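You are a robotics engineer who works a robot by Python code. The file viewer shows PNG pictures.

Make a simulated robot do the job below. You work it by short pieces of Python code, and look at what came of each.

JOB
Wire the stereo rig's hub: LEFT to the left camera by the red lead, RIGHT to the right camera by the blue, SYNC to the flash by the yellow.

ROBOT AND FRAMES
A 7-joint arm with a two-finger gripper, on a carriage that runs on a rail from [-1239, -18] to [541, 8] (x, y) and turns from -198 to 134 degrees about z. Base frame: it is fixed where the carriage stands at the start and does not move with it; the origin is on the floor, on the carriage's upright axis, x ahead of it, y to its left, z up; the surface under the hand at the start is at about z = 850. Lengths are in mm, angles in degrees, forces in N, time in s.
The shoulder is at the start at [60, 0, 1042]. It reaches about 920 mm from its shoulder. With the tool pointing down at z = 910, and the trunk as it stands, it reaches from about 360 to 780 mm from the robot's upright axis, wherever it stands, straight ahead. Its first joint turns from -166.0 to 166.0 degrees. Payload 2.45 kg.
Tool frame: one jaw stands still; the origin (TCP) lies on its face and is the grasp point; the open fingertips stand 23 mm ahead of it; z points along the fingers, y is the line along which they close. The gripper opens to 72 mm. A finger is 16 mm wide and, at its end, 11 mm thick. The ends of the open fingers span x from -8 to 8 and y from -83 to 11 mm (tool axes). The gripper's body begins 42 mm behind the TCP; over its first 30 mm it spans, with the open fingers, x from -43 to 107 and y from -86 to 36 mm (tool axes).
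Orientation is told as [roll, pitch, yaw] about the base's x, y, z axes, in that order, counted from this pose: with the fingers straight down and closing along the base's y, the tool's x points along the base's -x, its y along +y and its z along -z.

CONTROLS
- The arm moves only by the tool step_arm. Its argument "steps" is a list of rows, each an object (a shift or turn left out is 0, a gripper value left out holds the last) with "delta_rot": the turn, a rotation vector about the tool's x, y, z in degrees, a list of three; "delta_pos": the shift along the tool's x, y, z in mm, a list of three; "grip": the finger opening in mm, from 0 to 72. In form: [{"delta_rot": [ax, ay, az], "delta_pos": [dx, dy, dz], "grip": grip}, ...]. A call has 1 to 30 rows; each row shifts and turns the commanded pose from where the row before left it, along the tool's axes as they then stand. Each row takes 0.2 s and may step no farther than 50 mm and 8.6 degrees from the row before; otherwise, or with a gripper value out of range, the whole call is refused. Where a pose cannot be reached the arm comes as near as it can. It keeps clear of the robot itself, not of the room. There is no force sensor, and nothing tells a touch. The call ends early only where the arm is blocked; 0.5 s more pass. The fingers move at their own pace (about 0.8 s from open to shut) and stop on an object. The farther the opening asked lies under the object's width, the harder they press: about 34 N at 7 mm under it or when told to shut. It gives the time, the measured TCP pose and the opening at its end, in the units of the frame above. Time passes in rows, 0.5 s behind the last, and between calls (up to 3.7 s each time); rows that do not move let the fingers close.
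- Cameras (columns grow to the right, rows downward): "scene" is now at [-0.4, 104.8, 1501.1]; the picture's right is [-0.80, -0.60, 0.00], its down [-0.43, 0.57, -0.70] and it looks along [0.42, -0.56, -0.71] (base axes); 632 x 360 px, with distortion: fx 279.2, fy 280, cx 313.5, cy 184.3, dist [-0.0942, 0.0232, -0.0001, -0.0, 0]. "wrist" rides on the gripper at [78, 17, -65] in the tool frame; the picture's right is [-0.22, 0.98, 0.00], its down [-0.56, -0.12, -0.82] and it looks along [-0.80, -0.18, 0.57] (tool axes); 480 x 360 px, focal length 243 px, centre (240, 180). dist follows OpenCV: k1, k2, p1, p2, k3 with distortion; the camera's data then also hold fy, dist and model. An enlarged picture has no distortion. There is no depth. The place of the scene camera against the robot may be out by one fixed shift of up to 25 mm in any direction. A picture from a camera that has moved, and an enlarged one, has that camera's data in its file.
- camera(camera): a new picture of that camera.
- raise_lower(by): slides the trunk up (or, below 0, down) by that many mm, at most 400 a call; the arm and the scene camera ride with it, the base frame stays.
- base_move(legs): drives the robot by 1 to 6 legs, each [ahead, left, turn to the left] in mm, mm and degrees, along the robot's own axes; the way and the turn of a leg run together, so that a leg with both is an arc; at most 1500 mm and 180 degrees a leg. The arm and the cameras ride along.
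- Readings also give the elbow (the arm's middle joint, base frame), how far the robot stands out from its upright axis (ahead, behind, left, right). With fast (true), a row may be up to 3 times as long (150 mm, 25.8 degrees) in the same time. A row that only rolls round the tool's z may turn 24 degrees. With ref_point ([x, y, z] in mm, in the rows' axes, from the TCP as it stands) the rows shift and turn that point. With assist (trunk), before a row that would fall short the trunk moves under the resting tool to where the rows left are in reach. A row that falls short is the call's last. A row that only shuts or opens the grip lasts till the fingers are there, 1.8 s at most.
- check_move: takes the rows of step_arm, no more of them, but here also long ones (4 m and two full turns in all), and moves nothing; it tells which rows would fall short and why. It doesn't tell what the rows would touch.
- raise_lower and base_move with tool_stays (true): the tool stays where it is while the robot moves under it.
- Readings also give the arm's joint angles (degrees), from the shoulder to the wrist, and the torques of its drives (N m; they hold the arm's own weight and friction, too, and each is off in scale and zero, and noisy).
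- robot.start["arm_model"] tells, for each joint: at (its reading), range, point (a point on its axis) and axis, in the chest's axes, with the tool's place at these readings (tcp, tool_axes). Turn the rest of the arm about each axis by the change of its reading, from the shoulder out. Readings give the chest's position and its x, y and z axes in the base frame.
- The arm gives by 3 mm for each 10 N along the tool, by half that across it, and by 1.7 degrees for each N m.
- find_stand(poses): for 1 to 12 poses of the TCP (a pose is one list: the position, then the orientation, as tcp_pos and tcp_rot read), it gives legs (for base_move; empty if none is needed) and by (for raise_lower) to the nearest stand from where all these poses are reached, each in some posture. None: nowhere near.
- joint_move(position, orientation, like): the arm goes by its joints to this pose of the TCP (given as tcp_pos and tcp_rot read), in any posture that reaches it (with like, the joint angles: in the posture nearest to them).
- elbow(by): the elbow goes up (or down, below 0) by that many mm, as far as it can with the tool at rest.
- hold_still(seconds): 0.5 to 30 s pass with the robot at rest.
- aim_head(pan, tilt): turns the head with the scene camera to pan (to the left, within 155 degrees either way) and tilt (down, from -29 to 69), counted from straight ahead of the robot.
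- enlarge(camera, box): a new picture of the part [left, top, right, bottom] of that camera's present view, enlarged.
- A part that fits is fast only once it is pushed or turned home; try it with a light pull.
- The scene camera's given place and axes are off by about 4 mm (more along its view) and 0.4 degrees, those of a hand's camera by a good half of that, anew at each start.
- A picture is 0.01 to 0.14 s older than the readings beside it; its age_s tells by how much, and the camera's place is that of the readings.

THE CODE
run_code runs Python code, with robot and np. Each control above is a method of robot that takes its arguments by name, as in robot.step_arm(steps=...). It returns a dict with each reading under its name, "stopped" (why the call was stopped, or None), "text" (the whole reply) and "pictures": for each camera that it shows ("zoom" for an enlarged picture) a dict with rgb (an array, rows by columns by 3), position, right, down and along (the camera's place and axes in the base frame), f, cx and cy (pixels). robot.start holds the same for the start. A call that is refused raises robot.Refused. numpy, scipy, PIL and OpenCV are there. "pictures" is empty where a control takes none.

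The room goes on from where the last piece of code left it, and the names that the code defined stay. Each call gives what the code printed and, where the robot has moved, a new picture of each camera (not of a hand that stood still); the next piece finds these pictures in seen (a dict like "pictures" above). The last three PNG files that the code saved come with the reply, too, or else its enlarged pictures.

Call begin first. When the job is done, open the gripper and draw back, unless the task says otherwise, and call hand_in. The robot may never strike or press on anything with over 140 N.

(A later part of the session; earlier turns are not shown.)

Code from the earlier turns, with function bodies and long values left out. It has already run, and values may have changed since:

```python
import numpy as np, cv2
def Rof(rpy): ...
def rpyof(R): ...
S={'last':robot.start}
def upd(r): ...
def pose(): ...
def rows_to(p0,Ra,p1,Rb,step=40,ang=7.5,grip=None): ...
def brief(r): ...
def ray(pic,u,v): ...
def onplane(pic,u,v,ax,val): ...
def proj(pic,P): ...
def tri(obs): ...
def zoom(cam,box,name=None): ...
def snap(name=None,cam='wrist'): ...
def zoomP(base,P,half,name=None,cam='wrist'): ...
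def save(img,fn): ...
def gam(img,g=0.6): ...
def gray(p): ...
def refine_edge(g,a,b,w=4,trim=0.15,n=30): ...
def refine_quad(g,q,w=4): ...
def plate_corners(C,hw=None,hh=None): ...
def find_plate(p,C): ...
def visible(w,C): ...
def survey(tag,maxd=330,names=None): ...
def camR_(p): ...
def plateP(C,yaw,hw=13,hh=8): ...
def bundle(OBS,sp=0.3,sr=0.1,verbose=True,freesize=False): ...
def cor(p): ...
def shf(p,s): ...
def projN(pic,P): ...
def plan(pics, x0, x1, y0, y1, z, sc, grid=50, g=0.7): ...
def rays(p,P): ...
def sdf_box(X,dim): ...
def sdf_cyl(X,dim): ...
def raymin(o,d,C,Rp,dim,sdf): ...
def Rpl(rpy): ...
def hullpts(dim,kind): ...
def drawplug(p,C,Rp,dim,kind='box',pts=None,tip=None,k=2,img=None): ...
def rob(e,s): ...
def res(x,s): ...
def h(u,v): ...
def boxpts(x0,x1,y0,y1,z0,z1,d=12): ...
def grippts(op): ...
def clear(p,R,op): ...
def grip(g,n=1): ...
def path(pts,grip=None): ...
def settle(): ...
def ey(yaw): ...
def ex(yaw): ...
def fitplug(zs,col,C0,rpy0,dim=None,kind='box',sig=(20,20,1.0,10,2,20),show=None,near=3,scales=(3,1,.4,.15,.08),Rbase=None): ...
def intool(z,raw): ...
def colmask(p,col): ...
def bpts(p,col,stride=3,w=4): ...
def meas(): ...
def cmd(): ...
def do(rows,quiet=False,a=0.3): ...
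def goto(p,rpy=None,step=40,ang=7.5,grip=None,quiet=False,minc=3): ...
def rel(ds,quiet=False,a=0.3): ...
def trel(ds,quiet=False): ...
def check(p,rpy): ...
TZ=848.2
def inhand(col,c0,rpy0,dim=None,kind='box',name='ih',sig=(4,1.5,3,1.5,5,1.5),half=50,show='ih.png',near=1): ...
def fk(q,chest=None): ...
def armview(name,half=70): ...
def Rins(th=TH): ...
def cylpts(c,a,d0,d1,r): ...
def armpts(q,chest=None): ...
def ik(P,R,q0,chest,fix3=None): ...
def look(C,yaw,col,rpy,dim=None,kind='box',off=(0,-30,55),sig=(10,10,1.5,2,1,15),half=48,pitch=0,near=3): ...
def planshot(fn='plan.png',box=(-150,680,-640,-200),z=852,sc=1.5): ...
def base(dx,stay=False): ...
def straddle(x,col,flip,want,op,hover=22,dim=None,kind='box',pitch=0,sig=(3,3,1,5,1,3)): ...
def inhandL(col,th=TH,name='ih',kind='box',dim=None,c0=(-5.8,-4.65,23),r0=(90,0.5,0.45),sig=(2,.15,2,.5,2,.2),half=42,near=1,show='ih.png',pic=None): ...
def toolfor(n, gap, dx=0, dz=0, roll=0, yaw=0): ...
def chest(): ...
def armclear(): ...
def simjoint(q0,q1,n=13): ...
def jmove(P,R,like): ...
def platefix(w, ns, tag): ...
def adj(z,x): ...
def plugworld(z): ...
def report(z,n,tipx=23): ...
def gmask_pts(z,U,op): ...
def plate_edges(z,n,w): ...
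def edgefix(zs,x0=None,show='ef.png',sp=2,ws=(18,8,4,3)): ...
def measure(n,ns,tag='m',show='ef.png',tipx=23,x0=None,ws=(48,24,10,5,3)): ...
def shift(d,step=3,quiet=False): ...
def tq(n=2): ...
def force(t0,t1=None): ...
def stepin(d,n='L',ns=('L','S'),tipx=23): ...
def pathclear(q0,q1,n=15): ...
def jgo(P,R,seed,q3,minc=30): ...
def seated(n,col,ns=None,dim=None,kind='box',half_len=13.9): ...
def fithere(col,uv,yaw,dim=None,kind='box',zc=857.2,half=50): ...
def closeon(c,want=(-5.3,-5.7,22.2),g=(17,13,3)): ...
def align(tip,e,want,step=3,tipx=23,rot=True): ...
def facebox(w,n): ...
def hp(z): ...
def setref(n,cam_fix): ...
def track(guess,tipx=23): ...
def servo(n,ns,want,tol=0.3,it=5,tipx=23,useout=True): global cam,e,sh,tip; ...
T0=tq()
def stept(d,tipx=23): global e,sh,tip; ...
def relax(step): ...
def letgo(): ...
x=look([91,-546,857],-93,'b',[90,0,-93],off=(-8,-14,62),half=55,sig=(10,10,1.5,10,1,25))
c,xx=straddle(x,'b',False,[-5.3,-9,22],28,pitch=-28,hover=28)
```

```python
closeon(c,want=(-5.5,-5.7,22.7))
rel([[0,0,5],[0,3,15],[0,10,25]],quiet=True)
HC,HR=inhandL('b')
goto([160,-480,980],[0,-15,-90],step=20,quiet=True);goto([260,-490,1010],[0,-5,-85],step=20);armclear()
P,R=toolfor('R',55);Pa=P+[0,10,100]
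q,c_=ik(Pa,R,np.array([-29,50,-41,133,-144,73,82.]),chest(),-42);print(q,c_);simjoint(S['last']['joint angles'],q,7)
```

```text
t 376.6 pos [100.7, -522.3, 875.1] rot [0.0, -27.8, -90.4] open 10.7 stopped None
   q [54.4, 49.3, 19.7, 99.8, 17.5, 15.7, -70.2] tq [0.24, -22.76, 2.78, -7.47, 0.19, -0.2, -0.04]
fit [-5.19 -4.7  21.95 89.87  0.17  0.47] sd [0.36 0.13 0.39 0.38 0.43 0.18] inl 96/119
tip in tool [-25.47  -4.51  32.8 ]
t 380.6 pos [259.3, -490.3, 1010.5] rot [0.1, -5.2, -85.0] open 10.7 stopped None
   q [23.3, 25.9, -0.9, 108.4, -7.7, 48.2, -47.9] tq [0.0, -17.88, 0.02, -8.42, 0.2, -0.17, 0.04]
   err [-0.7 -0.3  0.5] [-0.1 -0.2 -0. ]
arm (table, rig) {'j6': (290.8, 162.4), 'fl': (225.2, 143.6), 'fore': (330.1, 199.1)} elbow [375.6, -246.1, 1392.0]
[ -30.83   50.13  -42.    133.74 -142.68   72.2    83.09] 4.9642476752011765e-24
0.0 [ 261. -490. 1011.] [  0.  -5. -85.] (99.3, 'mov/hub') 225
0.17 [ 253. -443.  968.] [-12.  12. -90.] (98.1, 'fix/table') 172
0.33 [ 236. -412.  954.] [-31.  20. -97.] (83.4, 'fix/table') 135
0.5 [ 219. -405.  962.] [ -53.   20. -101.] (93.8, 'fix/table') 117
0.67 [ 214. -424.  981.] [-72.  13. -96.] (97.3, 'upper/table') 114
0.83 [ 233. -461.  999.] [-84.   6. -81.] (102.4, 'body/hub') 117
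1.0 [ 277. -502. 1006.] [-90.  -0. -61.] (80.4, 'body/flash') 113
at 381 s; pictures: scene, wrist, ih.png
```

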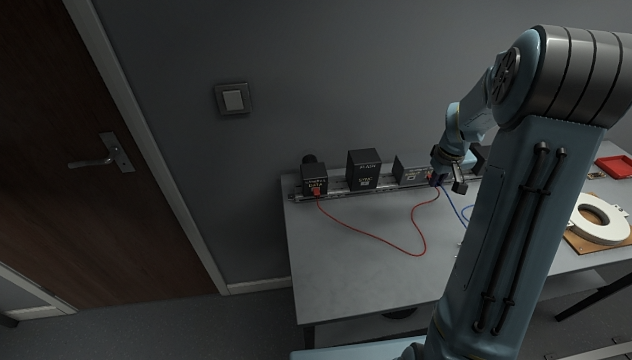

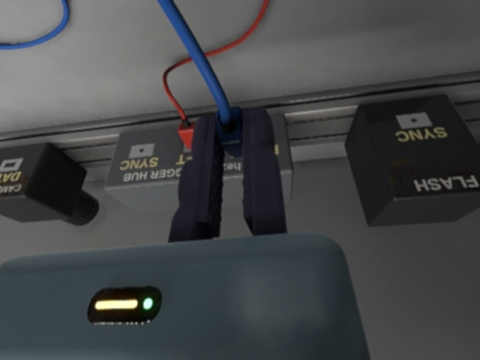

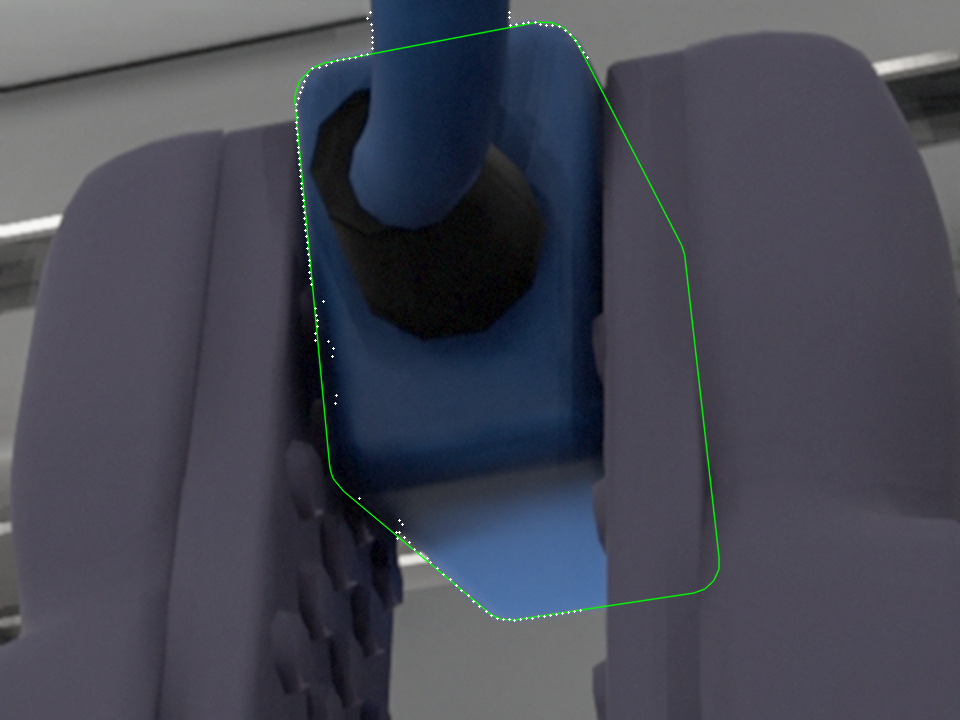

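```python
def jpath(qb,fs=(.4,1.)):
    q0=np.array(S['last']['joint angles'])
    for f in fs:
        qq=q0+(qb-q0)*f;_,_,tp,tR=fk(qq);jmove(tp,tR,qq)
    S['cmd']=meas()
jpath(q)
P,R=toolfor('R',18)
goto(P+[0,20,65],R,step=15,quiet=True);armclear()
goto(P+[0,0,30],R,step=10);armclear();settle()
HC,HR=inhandL('b')
tip,sh,e,cam=measure('R',['R','L'])
```

```text
t 383.3 pos [228.3, -405.1, 955.8] rot [-40.3, 21.1, -99.6] open 10.7 stopped None
   q [0.2, 35.9, -19.1, 118.7, -60.4, 56.7, 4.2] tq [0.61, -18.16, -2.67, -6.18, -0.21, 0.4, 0.0]
arm (table, rig) {'j6': (184.3, 105.8), 'fl': (125.6, 117.0), 'fore': (239.4, 155.7)} elbow [443.2, -315.9, 1350.2]
t 386.4 pos [275.3, -502.9, 1008.1] rot [-90.1, -0.6, -61.1] open 10.7 stopped None
   q [-29.7, 49.2, -40.6, 133.7, -143.1, 73.4, 81.8] tq [0.4, -16.97, -5.83, -4.23, 0.43, 0.99, -0.04]
arm (table, rig) {'j6': (113.5, 131.2), 'fl': (118.2, 88.8), 'fore': (161.0, 139.1)} elbow [596.3, -353.8, 1286.7]
arm (table, rig) {'j6': (78.2, 104.1), 'fl': (83.0, 62.2), 'fore': (125.7, 107.0)} elbow [595.4, -381.0, 1247.8]
t 389.1 pos [278.4, -549.5, 933.6] rot [-89.9, -0.4, -61.1] open 10.7 stopped None
   q [-25.8, 60.6, -34.7, 122.6, -137.2, 73.4, 81.5] tq [0.29, -20.48, -6.68, -3.19, 0.26, 1.01, 0.04]
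   err [ 0.59 -0.41 -2.84] [-0.21  0.02 -0.08]
arm (table, rig) {'j6': (39.9, 83.6), 'fl': (44.7, 42.3), 'fore': (87.7, 85.9)} elbow [592.2, -402.0, 1214.7]
fit [-4.99 -4.64 22.07 89.87  0.21  0.48] sd [0.38 0.14 0.42 0.41 0.48 0.19] inl 66/117
tip in tool [-25.26  -4.45  32.94]
fix [ 1.49 -0.09  0.28 -0.    0.14  0.04] sd [0.2  0.18 0.3 ] n [[39, 24, 39, 24], [26, 24, 39, 2]] med px 0.09
tip (x,out,z) [ 3.37  9.32 27.88] shoulder [ 3.39 18.42 27.88] roll,pitch,yaw [-0.11 -0.01 -0.1 ]
at 390 s; pictures: scene, wrist, ih.png, ef.png
```

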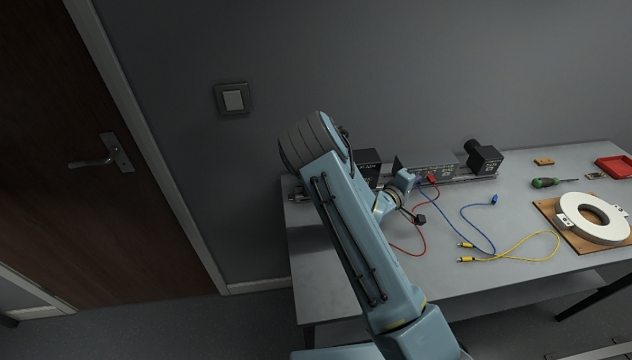

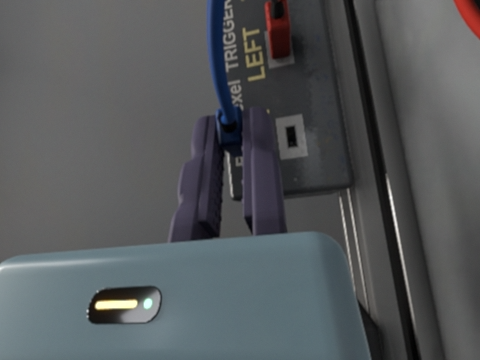

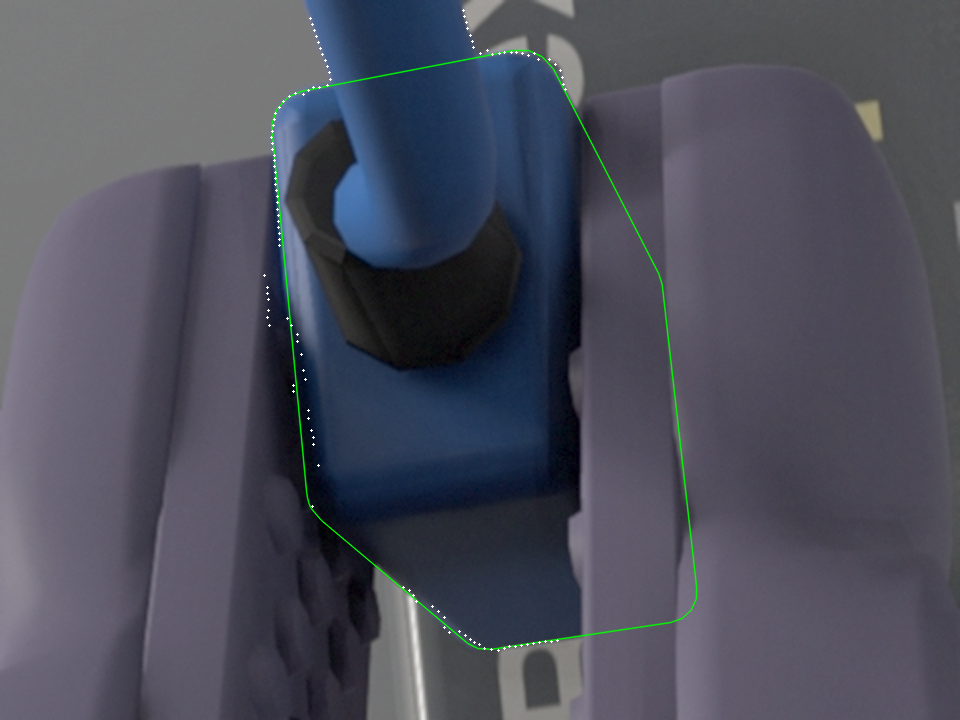

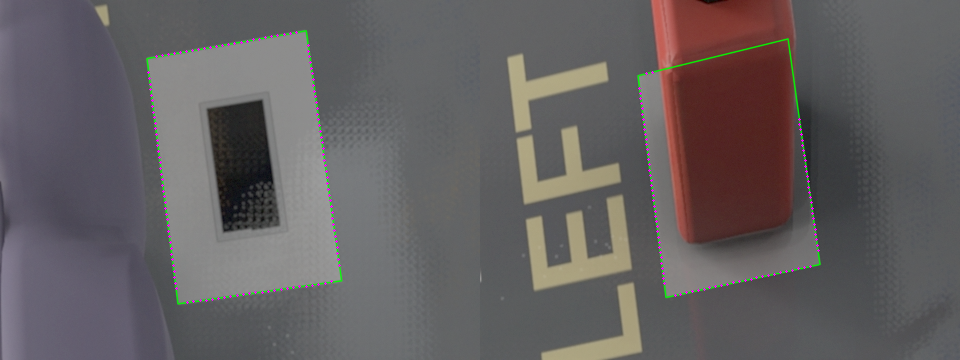

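```python
align(tip,e,[0.2,7,0.2],step=4,rot=False);armclear();settle()
HC,HR=inhandL('b',show=None)
tip,sh,e,cam=measure('R',['R','L'],x0=S['fix'],ws=(30,12,5,3))
servo('R',['R','L'],[-0.5,3.5,-0.3],tol=0.4,it=3);T0=tq();brief(S['last'])
```

```text
t 391.4 pos [274.4, -550.3, 908.3] rot [-90.0, -0.5, -61.1] open 10.7 stopped None
   q [-24.5, 64.4, -33.4, 120.8, -137.1, 74.6, 83.0] tq [0.82, -19.86, -6.47, -3.28, 0.35, 0.97, 0.0]
   err [-0.45  1.27  0.39] [-0.05  0.01  0.04]
arm (table, rig) {'j6': (13.8, 82.3), 'fl': (17.9, 42.6), 'fore': (60.8, 83.8)} elbow [590.6, -412.7, 1189.4]
fit [-5.05 -4.69 22.16 89.88 -0.16  0.47] sd [0.36 0.13 0.39 0.4  0.44 0.19] inl 78/114
tip in tool [-25.38  -4.5   32.9 ]
fix [ 1.37  1.19  0.11 -0.03  0.12 -0.01] sd [0.27 0.27 0.31] n [[0, 2, 13, 0], [38, 24, 17, 3]] med px 0.09
tip (x,out,z) [-0.81  7.51  1.26] shoulder [-0.83 16.61  1.28] roll,pitch,yaw [-0.11  0.11  0.13]
fix [ 0.4   1.07  1.05 -0.02  0.14 -0.05] sd [0.26 0.24 0.3 ] n [[0, 5, 13, 0], [39, 24, 17, 3]] med px 0.12
tip (x,out,z) [-1.28  3.81 -0.27] shoulder [-1.32 12.91 -0.25] roll,pitch,yaw [-0.15  0.11  0.26]
fix [ 2.09  1.47 -0.05 -0.02  0.15 -0.04] sd [0.26 0.25 0.3 ] n [[0, 4, 11, 0], [39, 24, 17, 3]] med px 0.09
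tip (x,out,z) [-0.3   3.58  0.76] shoulder [-0.33 12.68  0.76] roll,pitch,yaw [-0.13  0.01  0.18]
fix [ 1.41 -0.36  2.21 -0.03  0.19 -0.05] sd [0.26 0.24 0.3 ] n [[0, 6, 11, 0], [39, 24, 17, 3]] med px 0.10
tip (x,out,z) [-0.3   3.59 -0.34] shoulder [-0.34 12.69 -0.32] roll,pitch,yaw [-0.13  0.11  0.21]
t 396.2 pos [276.2, -554.8, 907.3] rot [-90.1, -0.4, -61.1] open 10.7 stopped None
   q [-24.4, 64.6, -33.2, 119.9, -136.7, 74.3, 82.5] tq [0.46, -20.47, -6.68, -3.18, 0.37, 1.07, -0.02]
at 396 s; pictures: scene, wrist, ef.png
```

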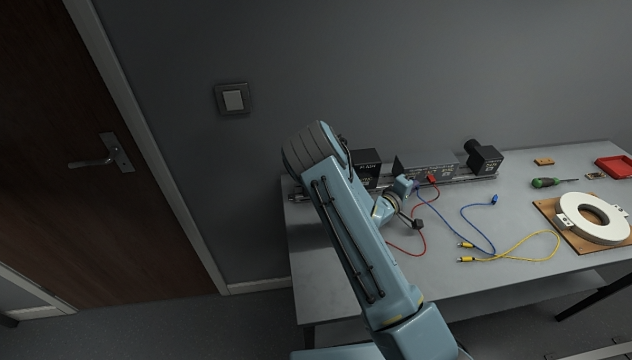

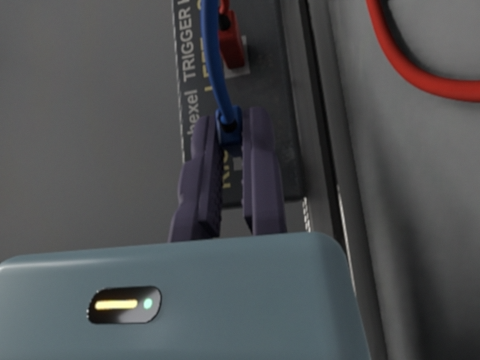

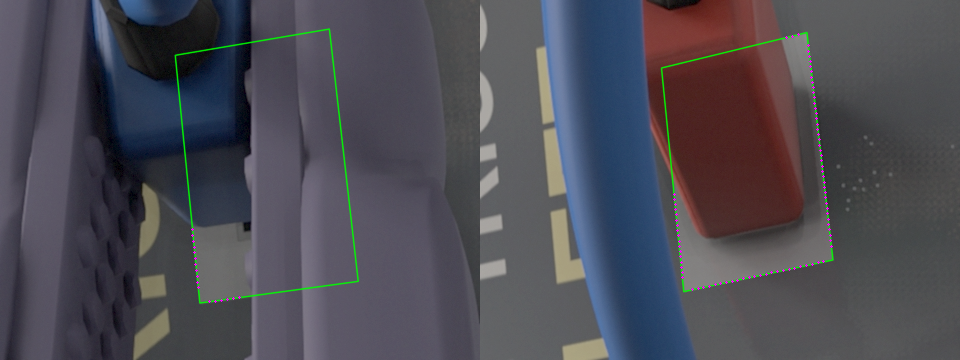

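```python
def mk(n,ns,tipx=23):
    def st(d):
        global tip,sh,e
        shift(d,1.25,quiet=True);t=tq(1);tip,sh,e,_=measure(n,list(ns),x0=S['fix'],ws=(24,10,5,3),tipx=tipx);return force(T0,t)
    return st
def pushhome(st,n=13,lim=19):
    F=np.zeros(3)
    for k in range(n):
        F=st([np.clip(F[0]*.15,-.6,.6),-2.2,np.clip(F[2]*.15,-.6,.6)])
        if np.linalg.norm(F)>lim or (tip[1]>-2 and np.linalg.norm(F)>7): break
    return F
st=mk('R',['R','L']);F=pushhome(st)
```

```text
fix [ 1.39 -0.18  0.13 -0.02  0.15 -0.05] sd [0.25 0.24 0.3 ] n [[0, 5, 9, 0], [39, 24, 17, 3]] med px 0.13
tip (x,out,z) [0.41 1.45 0.62] shoulder [ 0.36 10.55  0.63] roll,pitch,yaw [-0.15  0.06  0.28]
   force on plug [-0.1  0.   0.1] dtq [-0.02  0.05  0.11 -0.04  0.    0.    0.01]
fix [ 0.29  0.4   0.44 -0.03  0.11 -0.04] sd [0.25 0.24 0.29] n [[0, 7, 10, 1], [39, 24, 17, 3]] med px 0.12
tip (x,out,z) [ 0.25 -0.27 -0.36] shoulder [ 0.22  8.83 -0.33] roll,pitch,yaw [-0.13  0.13  0.22]
   force on plug [-0.  -0.  -0.2] dtq [ 0.01 -0.29 -0.09  0.02  0.    0.02 -0.02]
fix [ 1.92  0.12  1.51 -0.03  0.15 -0.03] sd [0.24 0.23 0.29] n [[0, 7, 10, 1], [39, 24, 17, 3]] med px 0.11
tip (x,out,z) [-0.17 -2.51  0.03] shoulder [-0.18  6.59  0.03] roll,pitch,yaw [-0.12 -0.    0.09]
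   force on plug [0.1 2.8 0. ] dtq [-0.55 -0.7   0.14 -1.13 -0.38 -0.14 -0.03]
fix [ 1.74  0.44 -0.63 -0.02  0.15 -0.06] sd [0.24 0.23 0.28] n [[0, 7, 10, 0], [39, 24, 17, 3]] med px 0.14
tip (x,out,z) [-0.17 -3.68  0.01] shoulder [-0.17  5.42  0.01] roll,pitch,yaw [-0.12  0.03  0.05]
   force on plug [-0.2  5.2 -0.5] dtq [-1.28 -0.63  0.   -2.05 -0.89 -0.05  0.01]
fix [ 1.36  0.05 -0.28 -0.02  0.12 -0.04] sd [0.23 0.23 0.28] n [[0, 8, 10, 0], [39, 24, 17, 3]] med px 0.14
tip (x,out,z) [-0.35 -5.2  -0.02] shoulder [-0.34  3.9  -0.06] roll,pitch,yaw [-0.24 -0.24 -0.05]
   force on plug [1.1 8.4 2.1] dtq [-1.21 -0.41  0.79 -3.05 -1.26 -0.66 -0.09]
fix [ 1.35  0.17  1.21 -0.02  0.15 -0.06] sd [0.23 0.23 0.28] n [[0, 9, 10, 0], [39, 24, 11, 3]] med px 0.13
tip (x,out,z) [-0.29 -7.48 -0.04] shoulder [-0.26  1.62 -0.06] roll,pitch,yaw [-0.26 -0.11 -0.13]
   force on plug [-1.   8.9  2. ] dtq [-2.4  -0.56  1.42 -3.46 -1.49 -0.68 -0.08]
fix [ 1.34  0.53  0.73  0.01  0.15 -0.08] sd [0.22 0.23 0.27] n [[0, 9, 11, 0], [39, 24, 0, 3]] med px 0.08
tip (x,out,z) [-0.25 -9.56  0.01] shoulder [-0.23 -0.46  0.02] roll,pitch,yaw [-0.14  0.06 -0.17]
   force on plug [-0.4  9.6 -0.6] dtq [-2.24 -1.59  0.46 -4.06 -1.46 -0.25 -0.01]
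fix [ 1.79 -0.37 -0.09  0.01  0.14 -0.08] sd [0.22 0.23 0.27] n [[0, 10, 10, 0], [39, 23, 0, 3]] med px 0.07
tip (x,out,z) [ -0.24 -10.19   0.  ] shoulder [-0.2  -1.09  0.01] roll,pitch,yaw [-0.17  0.06 -0.27]
   force on plug [-0.1 14.1 -0.7] dtq [-2.94 -2.34  0.58 -5.87 -2.08 -0.38 -0.03]
fix [ 1.83 -0.33 -0.03  0.01  0.14 -0.08] sd [0.22 0.23 0.27] n [[0, 10, 10, 0], [39, 23, 0, 3]] med px 0.07
tip (x,out,z) [ -0.26 -10.22   0.01] shoulder [-0.21 -1.12  0.02] roll,pitch,yaw [-0.15  0.08 -0.33]
   force on plug [ 0.1 16.3 -1.2] dtq [-3.4  -2.64  0.38 -6.86 -2.39 -0.37 -0.01]
fix [ 0.83 -0.18  0.71  0.01  0.14 -0.06] sd [0.22 0.23 0.27] n [[0, 10, 10, 0], [39, 24, 0, 3]] med px 0.07
tip (x,out,z) [ -0.35 -10.38   0.07] shoulder [-0.23 -1.28  0.07] roll,pitch,yaw [-0.14  0.03 -0.74]
   force on plug [-0.5 23.9 -1.8] dtq [ -5.3   -3.79   0.79 -10.11  -3.57  -0.55  -0.06]
at 408 s; pictures: scene, wrist, ef.png
```

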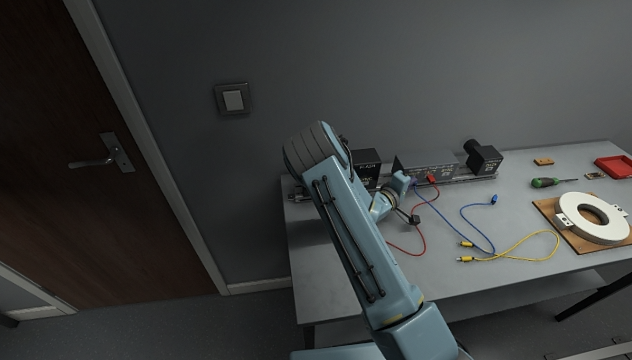

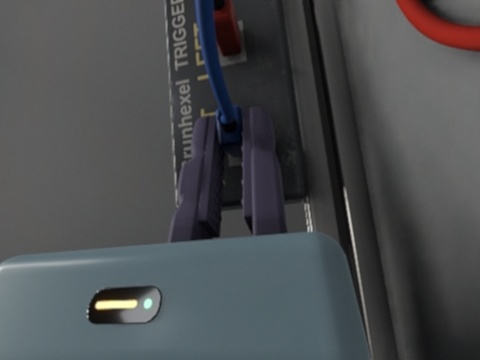

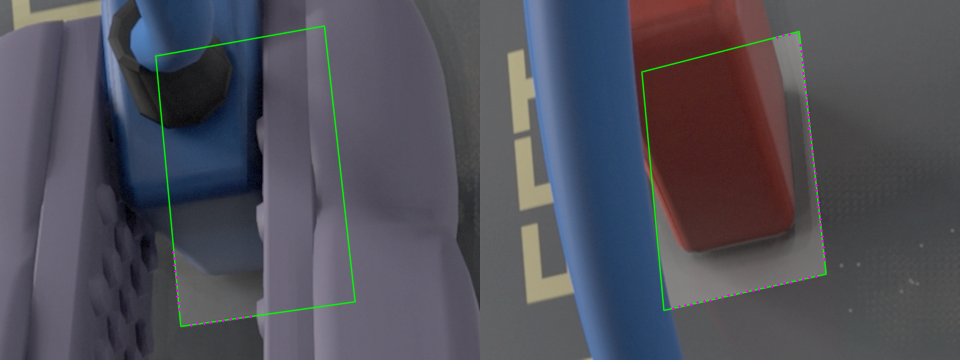

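```python
def pulltest(st):
    F=st([0,4,0]);F=st([0,3,0])
    for k in range(7):
        if F[1]<-2.5: break
        F=st([0,1.2,0])
    return F
F=pulltest(st);print('relax');relax(st);letgo()
jgo([290,-490,1040],[0,0,-90],[17,24,0,105,-16,59,-36],0)
grip(60);goto([296,-556,955],[0,15,-90],quiet=True);settle()
xx=seated('R','b')
```

```text
fix [ 1.83  0.4  -0.06 -0.02  0.16 -0.05] sd [0.22 0.23 0.27] n [[0, 10, 10, 0], [39, 24, 11, 3]] med px 0.12
tip (x,out,z) [ -0.3  -10.35   0.03] shoulder [-0.23 -1.25  0.02] roll,pitch,yaw [-0.2  -0.1  -0.44]
   force on plug [-2.1 13.9  1.3] dtq [-4.   -1.36  1.88 -5.79 -2.29 -0.74 -0.06]
fix [ 1.73 -0.09  0.81  0.01  0.16 -0.08] sd [0.22 0.23 0.27] n [[0, 10, 10, 0], [39, 24, 0, 3]] med px 0.07
tip (x,out,z) [ -0.25 -10.3   -0.  ] shoulder [-0.24 -1.2  -0.01] roll,pitch,yaw [-0.23 -0.09 -0.05]
   force on plug [-1.6  6.8  2. ] dtq [-2.22 -0.36  1.61 -2.68 -1.22 -0.64 -0.06]
fix [ 1.72 -0.08  0.84  0.01  0.16 -0.08] sd [0.22 0.23 0.27] n [[0, 10, 10, 0], [39, 24, 0, 3]] med px 0.07
tip (x,out,z) [ -0.24 -10.3   -0.01] shoulder [-0.24 -1.2  -0.02] roll,pitch,yaw [-0.23 -0.07 -0.04]
   force on plug [-1.4  6.9  2. ] dtq [-2.22 -0.3   1.52 -2.76 -1.21 -0.64 -0.05]
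fix [ 1.41 -0.34  0.74  0.01  0.07 -0.05] sd [0.22 0.22 0.27] n [[0, 10, 10, 0], [39, 23, 0, 3]] med px 0.07
tip (x,out,z) [ -0.22 -10.33   0.02] shoulder [-0.24 -1.23  0.03] roll,pitch,yaw [-0.12  0.1   0.11]
   force on plug [-3.  -0.5 -0.2] dtq [-1.42 -0.31  1.   -0.21 -0.14 -0.01  0.02]
fix [ 1.93 -0.18 -0.44  0.02  0.17 -0.07] sd [0.22 0.22 0.27] n [[0, 10, 10, 0], [39, 23, 0, 3]] med px 0.06
tip (x,out,z) [ -0.22 -10.37   0.03] shoulder [-0.26 -1.27  0.05] roll,pitch,yaw [-0.09  0.09  0.28]
   force on plug [-1.8 -3.4 -0.1] dtq [-0.18 -0.01  0.43  1.17  0.41  0.06  0.02]
relax
fix [ 1.21  0.17 -0.15  0.01  0.12 -0.07] sd [0.22 0.23 0.27] n [[0, 10, 10, 0], [39, 24, 0, 3]] med px 0.07
tip (x,out,z) [ -0.24 -10.31  -0.02] shoulder [-0.22 -1.21 -0.04] roll,pitch,yaw [-0.24 -0.1  -0.08]
   force on plug [-1.4  6.3  2.8] dtq [-2.    0.    1.88 -2.48 -1.11 -0.75 -0.06]
fix [ 0.86 -0.41  0.43  0.    0.13 -0.06] sd [0.22 0.23 0.27] n [[0, 10, 10, 0], [39, 24, 0, 3]] med px 0.08
tip (x,out,z) [ -0.27 -10.32   0.  ] shoulder [-0.2  -1.22  0.01] roll,pitch,yaw [-0.16  0.07 -0.43]
   force on plug [-1.9 13.4 -0.2] dtq [-3.74 -2.36  1.36 -5.75 -2.15 -0.51 -0.04]
fix [ 1.73  0.18  1.12  0.01  0.15 -0.08] sd [0.22 0.23 0.27] n [[0, 10, 10, 0], [39, 23, 0, 3]] med px 0.07
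tip (x,out,z) [ -0.22 -10.3   -0.01] shoulder [-0.22 -1.2   0.01] roll,pitch,yaw [-0.13  0.1  -0.06]
   force on plug [-1.7  6.3  0.1] dtq [-2.16 -1.11  0.98 -2.73 -1.08 -0.29 -0.03]
fix [ 1.67  0.23  1.15  0.01  0.16 -0.08] sd [0.22 0.23 0.27] n [[0, 10, 10, 0], [39, 23, 0, 3]] med px 0.07
tip (x,out,z) [ -0.22 -10.3   -0.01] shoulder [-0.22 -1.2   0.01] roll,pitch,yaw [-0.12  0.12  0.01]
   force on plug [-2.4  3.7  0.2] dtq [-2.02 -0.72  1.14 -1.79 -0.75 -0.21 -0.02]
fix [ 2.42 -0.01  0.82 -0.02  0.18 -0.07] sd [0.22 0.22 0.27] n [[0, 10, 10, 0], [39, 24, 8, 3]] med px 0.11
tip (x,out,z) [ -0.18 -10.27  -0.04] shoulder [-0.2  -1.17 -0.05] roll,pitch,yaw [-0.2  -0.03  0.16]
   force on plug [-3.  -1.4  2.8] dtq [-1.3   0.96  2.02  0.52 -0.12 -0.53 -0.05]
   force on plug [ 0.1  0.6 -0.1] dtq [-0.09 -0.26 -0.   -0.31 -0.04 -0.04  0.01]
arm (table, rig) {'j6': (53.6, 86.9), 'fl': (59.6, 43.3), 'fore': (103.5, 92.5)} elbow [612.1, -386.0, 1231.5]
arm (table, rig) {'j6': (123.6, 134.3), 'fl': (130.2, 91.6), 'fore': (174.9, 149.6)} elbow [610.2, -337.8, 1298.3]
to [ 20.  24.  -0. 106. -16.  59. -38.] path clear [ 74.8  123.6  985.12]
t 429.8 pos [290.6, -490.2, 1039.5] rot [0.0, 0.3, -90.2] open 23.9 stopped None
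   q [20.7, 23.8, 1.3, 105.8, -16.5, 59.2, -37.3] tq [0.12, -17.35, -0.34, -8.8, 0.09, -0.07, 0.07]
arm (table, rig) {'j6': (320.2, 144.7), 'fl': (258.6, 145.3), 'fore': (355.9, 186.3)} elbow [391.9, -236.5, 1398.3]
fix [-0.12 -1.4  -0.58 -0.01  0.   -0.  ] sd [0.31 0.37 0.31] n [[6, 24, 13, 18]] med px 0.04
fit [ 261.38 -582.5   910.35   -2.31    0.84  -89.95] sd [0.15 0.22 0.35 0.8  0.81 0.38] inl 185/270
shoulder (x,out,z) [-0.13 -0.3  -1.07]
at 432 s; pictures: scene, wrist, ef.png, seat.png
```

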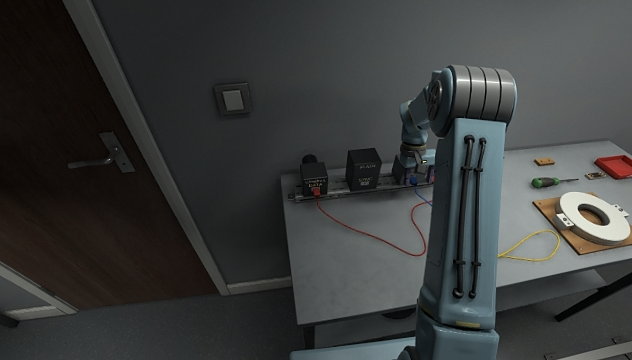

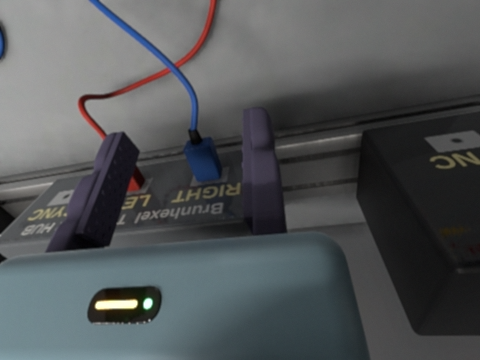

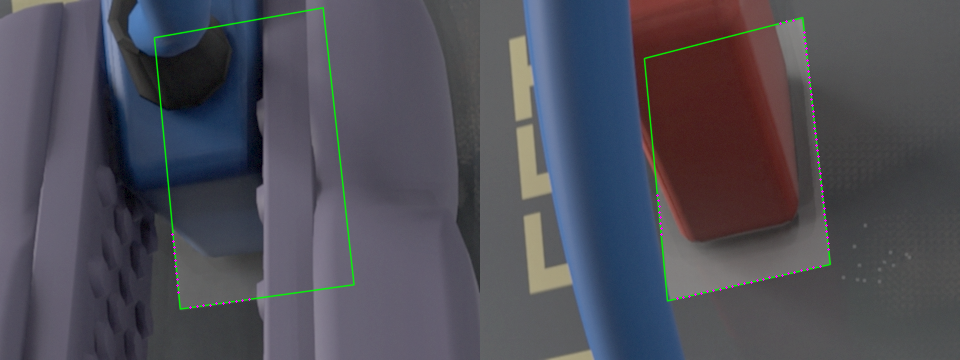

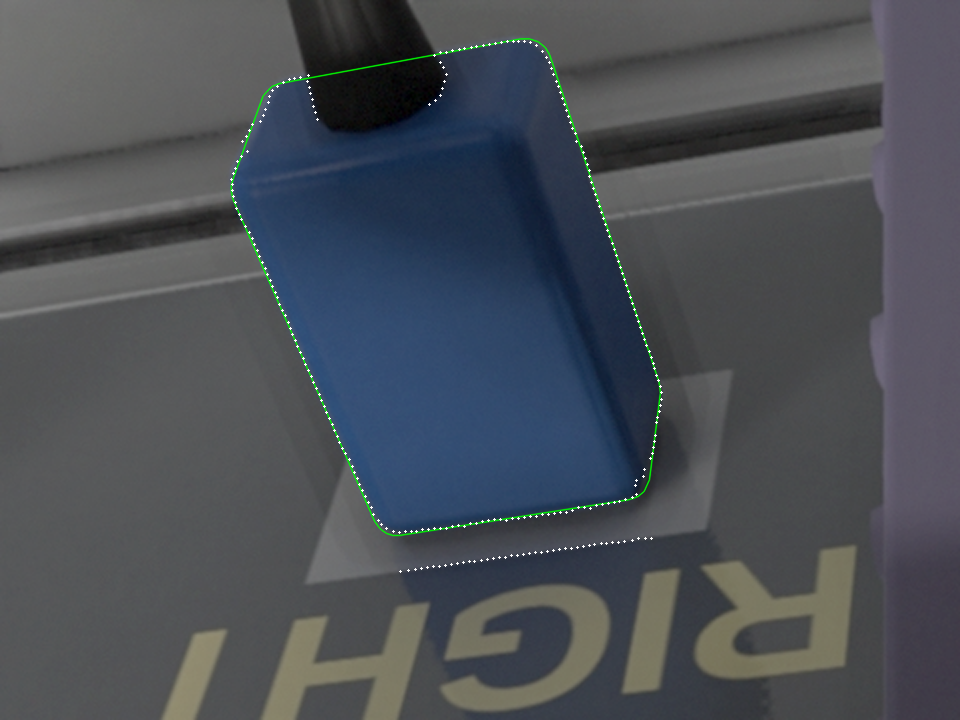

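```python
grip(28);goto([296,-480,1050],[0,0,-90],quiet=True);goto([90,-450,1050],[0,0,-90],quiet=True);base(-255)
planshot()
```

```text
t 437.7 pos [-162.9, -454.0, 1052.1] rot [-0.1, -0.1, -89.9] open 28.0 stopped None
   q [39.8, 32.2, -1.7, 88.3, -18.3, 69.9, -63.5] tq [0.36, -20.36, -0.69, -9.57, 0.03, -0.08, 0.01]
[217.0, 3.0, -92.3] [215.7, 3.5, 1041.7]
at 438 s; pictures: scene, wrist, plan.png
```

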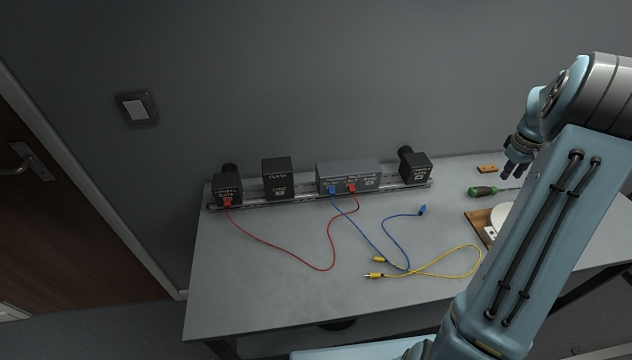

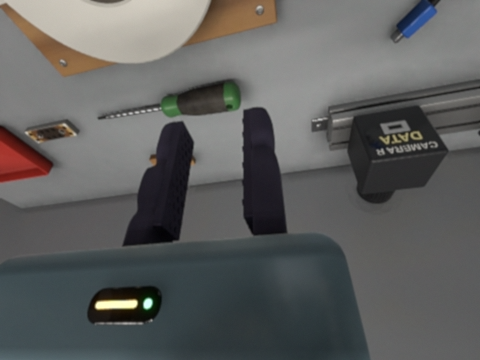

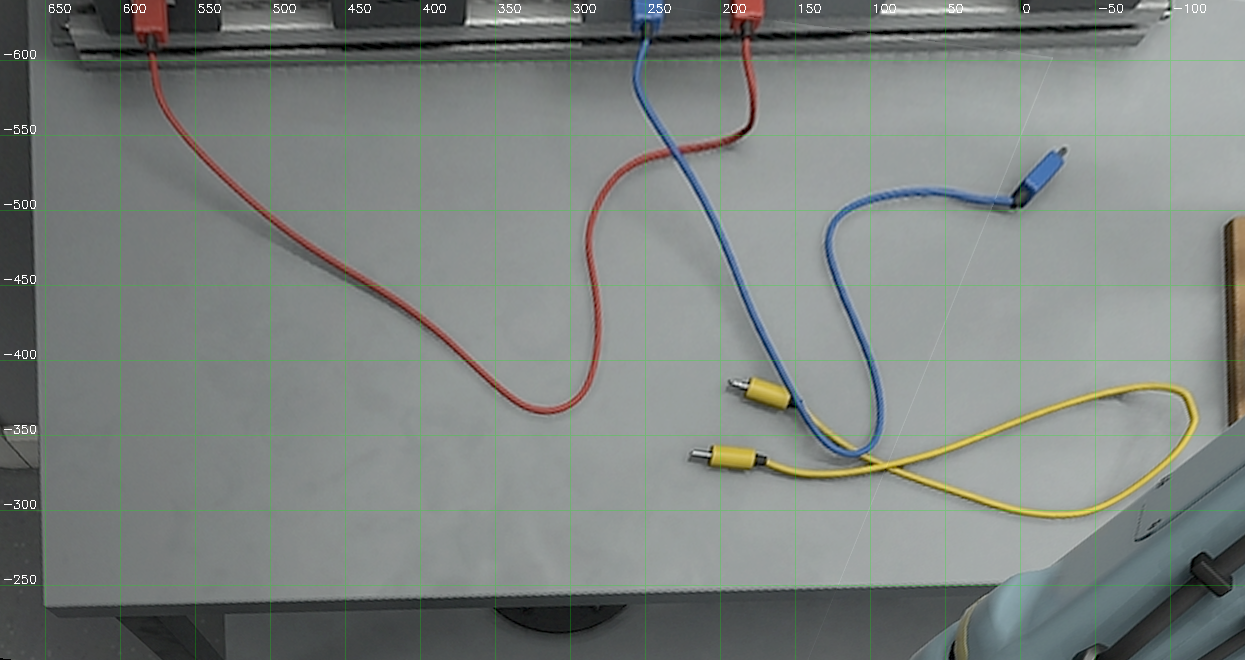

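```python
x=look([-9,-520,857],-128,'b',[90,0,-128],off=(-4,-14,62),half=55,sig=(10,10,1.5,10,1,25));x[2]=TZ+9.2
c,xx=straddle(x,'b',False,[-5.3,-9.5,22],28,pitch=-28,hover=28);armclear()
```

```text
fit [  -7.39 -512.8   857.16   90.36    0.19 -134.15] sd [0.28 0.16 0.44 0.28 0.74 0.2 ] inl 181/238
fit [  -7.82 -514.25  857.4    90.29   -0.34 -133.33] sd [0.47 0.29 0.19 0.46 0.38 0.39] inl 137/197
in tool [-5.46 -9.82 23.88] yaw err 0.8165476569284351
t 442.9 pos [9.8, -509.2, 875.9] rot [0.0, -27.8, -134.3] open 28.0 stopped None
   q [4.8, 39.9, -16.4, 123.9, 13.7, -9.2, 17.2] tq [0.76, -18.42, -2.33, -5.51, 0.19, -0.41, -0.02]
arm (table, rig) {'j6': (134.4, 121.0), 'fl': (67.7, 74.5), 'fore': (200.2, 158.7)} elbow [162.9, -341.3, 1328.1]
at 443 s; pictures: scene, wrist, lk.png, g.png
```

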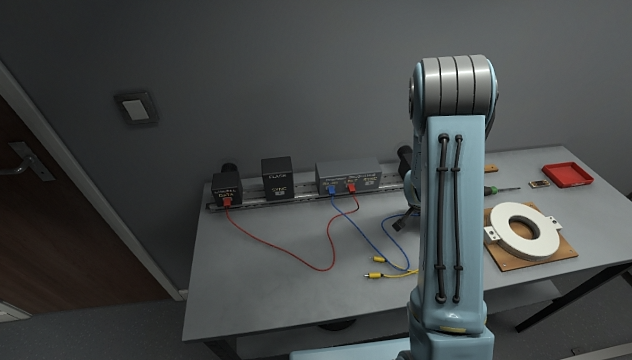

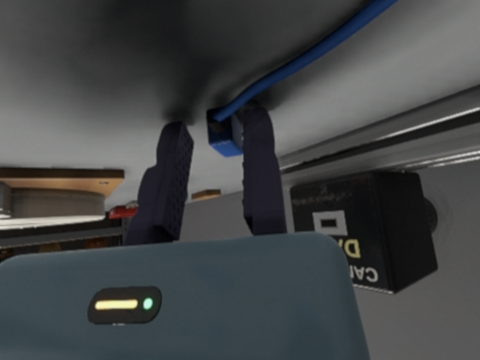

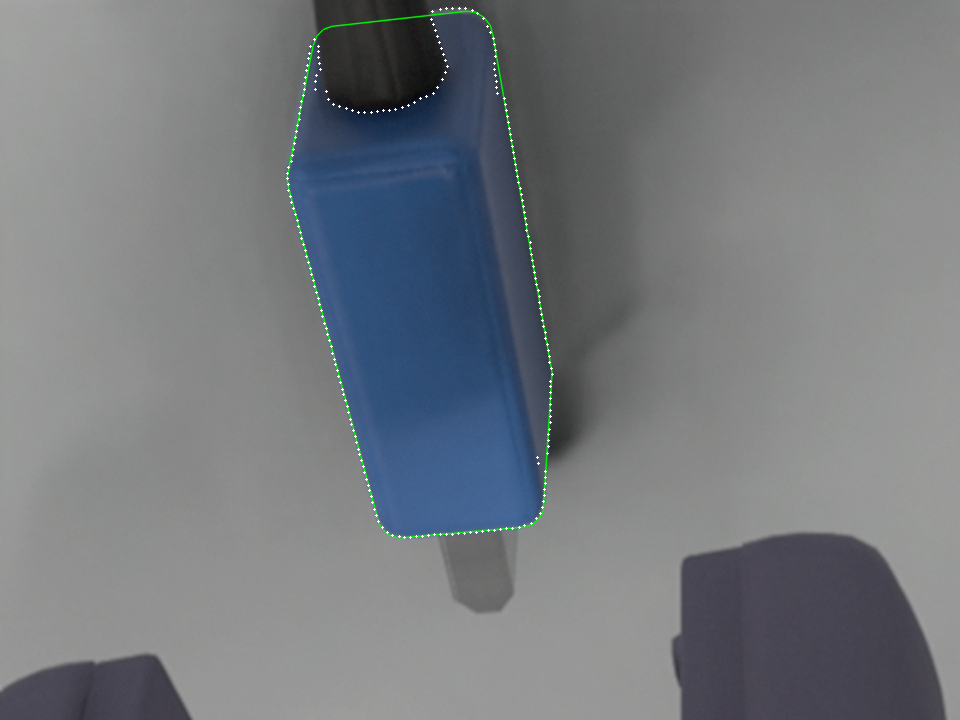

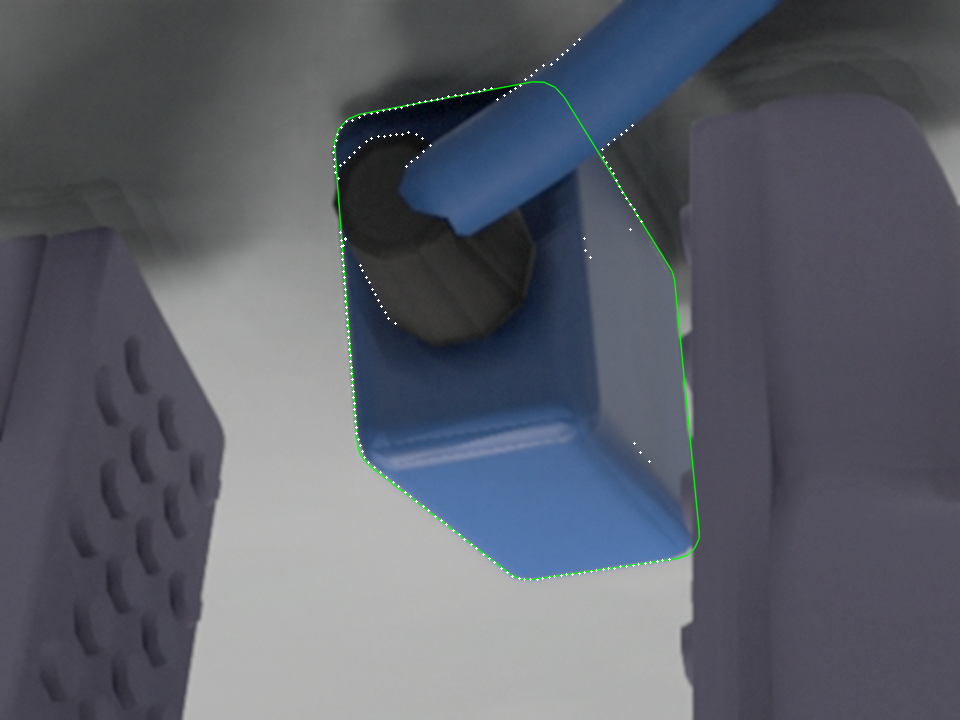

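```python
closeon(c,want=(-5.5,-5.7,22.7))
rel([[0,0,5],[0,3,15],[0,10,25]],quiet=True)
HC,HR=inhandL('b')
goto([0,-490,1010],[0,-5,-90],step=20);armclear()
P,R=toolfor('camR',55);Pa=P+[0,10,100]
q,c_=ik(Pa,R,np.array([-29,50,-41,133,-144,73,82.]),chest(),-44);print(q,c_);simjoint(S['last']['joint angles'],q,7)
```

```text
t 445.7 pos [7.4, -507.7, 874.3] rot [0.0, -27.7, -134.2] open 10.9 stopped None
   q [5.5, 40.1, -16.0, 124.1, 13.5, -9.7, 17.3] tq [0.37, -18.67, -2.37, -5.66, 0.12, -0.39, -0.05]
fit [-5.43 -4.66 21.49 89.88  0.06  0.51] sd [0.36 0.13 0.39 0.39 0.41 0.18] inl 93/137
tip in tool [-25.72  -4.46  32.31]
t 448.6 pos [2.0, -489.4, 1006.7] rot [-0.1, -5.1, -89.7] open 10.9 stopped None
   q [30.0, 25.8, 7.3, 109.4, -13.9, 47.0, -37.3] tq [-0.04, -17.07, -0.18, -8.57, 0.08, -0.18, 0.04]
   err [ 2.   0.6 -3.3] [ 0.07 -0.1  -0.3 ]
arm (table, rig) {'j6': (288.8, 161.2), 'fl': (223.5, 139.6), 'fore': (328.9, 198.4)} elbow [104.0, -237.5, 1394.4]
[ -28.47   51.29  -44.    133.65 -146.48   71.37   86.53] 6.701680028859091e-26
0.0 [   1. -491. 1009.] [ -0.  -5. -90.] (101.7, 'mov/camR') 223
0.17 [ -12. -446.  963.] [-13.  10. -94.] (93.3, 'fix/table') 167
0.33 [ -34. -415.  947.] [ -33.   18. -100.] (76.1, 'fix/table') 127
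0.5 [ -55. -409.  953.] [ -54.   16. -102.] (85.4, 'fix/table') 109
0.67 [ -61. -428.  973.] [-72.  11. -95.] (91.2, 'upper/table') 106
0.83 [ -45. -465.  993.] [-84.   4. -81.] (99.6, 'upper/table') 112
1.0 [  -3. -506. 1007.] [-90.  -1. -61.] (82.5, 'body/camR') 115
at 449 s; pictures: scene, wrist, ih.png
```

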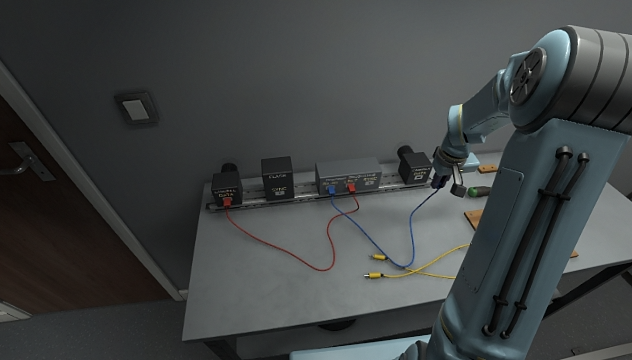

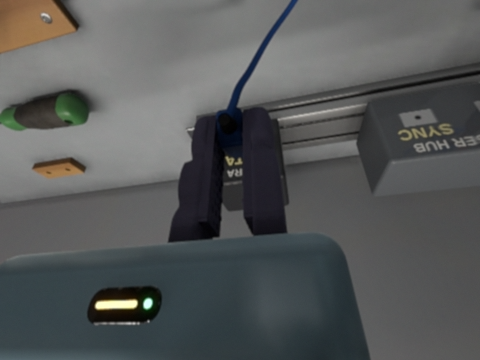

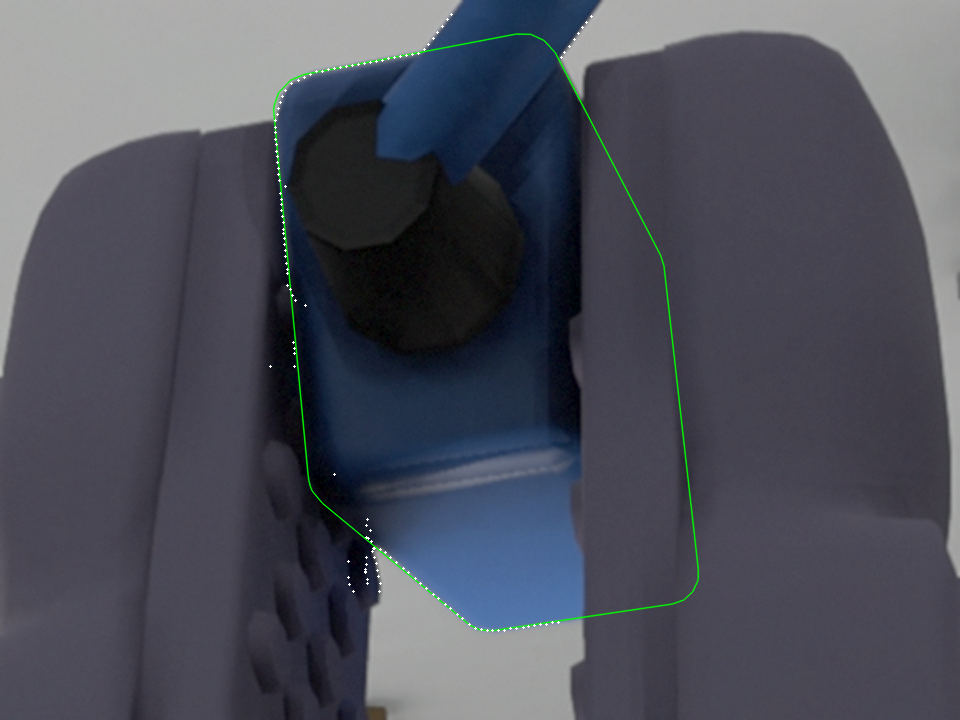

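```python
jpath(q)
P,R=toolfor('camR',18)
goto(P+[0,20,65],R,step=15,quiet=True);armclear()
goto(P+[0,0,30],R,step=10);armclear();settle()
HC,HR=inhandL('b')
tip,sh,e,cam=measure('camR',['camR'])
zoom('scene',[320,160,440,290])
```

```text
t 451.3 pos [-43.6, -408.1, 947.1] rot [-41.7, 18.2, -101.6] open 10.9 stopped None
   q [5.7, 36.3, -14.5, 118.7, -65.9, 56.5, 11.5] tq [0.13, -17.93, -2.49, -6.54, -0.19, 0.61, 0.02]
arm (table, rig) {'j6': (175.6, 123.4), 'fl': (117.6, 121.4), 'fore': (232.9, 178.5)} elbow [164.5, -323.3, 1349.2]
t 454.3 pos [-3.1, -505.2, 1007.4] rot [-90.2, -0.2, -61.2] open 10.9 stopped None
   q [-28.7, 51.3, -44.6, 133.4, -146.3, 70.7, 86.4] tq [0.67, -17.62, -6.57, -3.74, 0.36, 1.14, 0.02]
arm (table, rig) {'j6': (114.8, 136.2), 'fl': (117.2, 101.5), 'fore': (156.5, 149.4)} elbow [333.7, -367.1, 1275.4]
arm (table, rig) {'j6': (77.8, 101.7), 'fl': (80.5, 66.6), 'fore': (120.0, 109.1)} elbow [336.0, -390.2, 1239.6]
t 456.7 pos [-2.8, -553.0, 934.4] rot [-90.1, -1.0, -61.2] open 10.9 stopped None
   q [-25.1, 62.3, -38.8, 122.1, -139.3, 69.8, 86.4] tq [-0.03, -20.25, -7.1, -3.15, 0.3, 1.08, 0.03]
   err [-0.03 -0.3  -2.21] [-0.04  0.01  0.49]
arm (table, rig) {'j6': (42.9, 80.7), 'fl': (45.6, 49.4), 'fore': (84.7, 82.7)} elbow [334.7, -411.0, 1202.2]
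fit [-5.44 -4.69 21.76 89.83 -0.18  0.46] sd [0.37 0.13 0.4  0.39 0.44 0.19] inl 70/128
tip in tool [-25.78  -4.5   32.5 ]
fix [-0.13  0.29  1.21  0.    0.01  0.01] sd [0.29 0.18 0.31] n [[39, 24, 39, 24]] med px 0.04
tip (x,out,z) [ 2.1   8.53 29.74] shoulder [ 2.05 17.63 29.69] roll,pitch,yaw [ 0.12 -0.29  0.3 ]
at 457 s; pictures: scene, wrist, ih.png, ef.png
```

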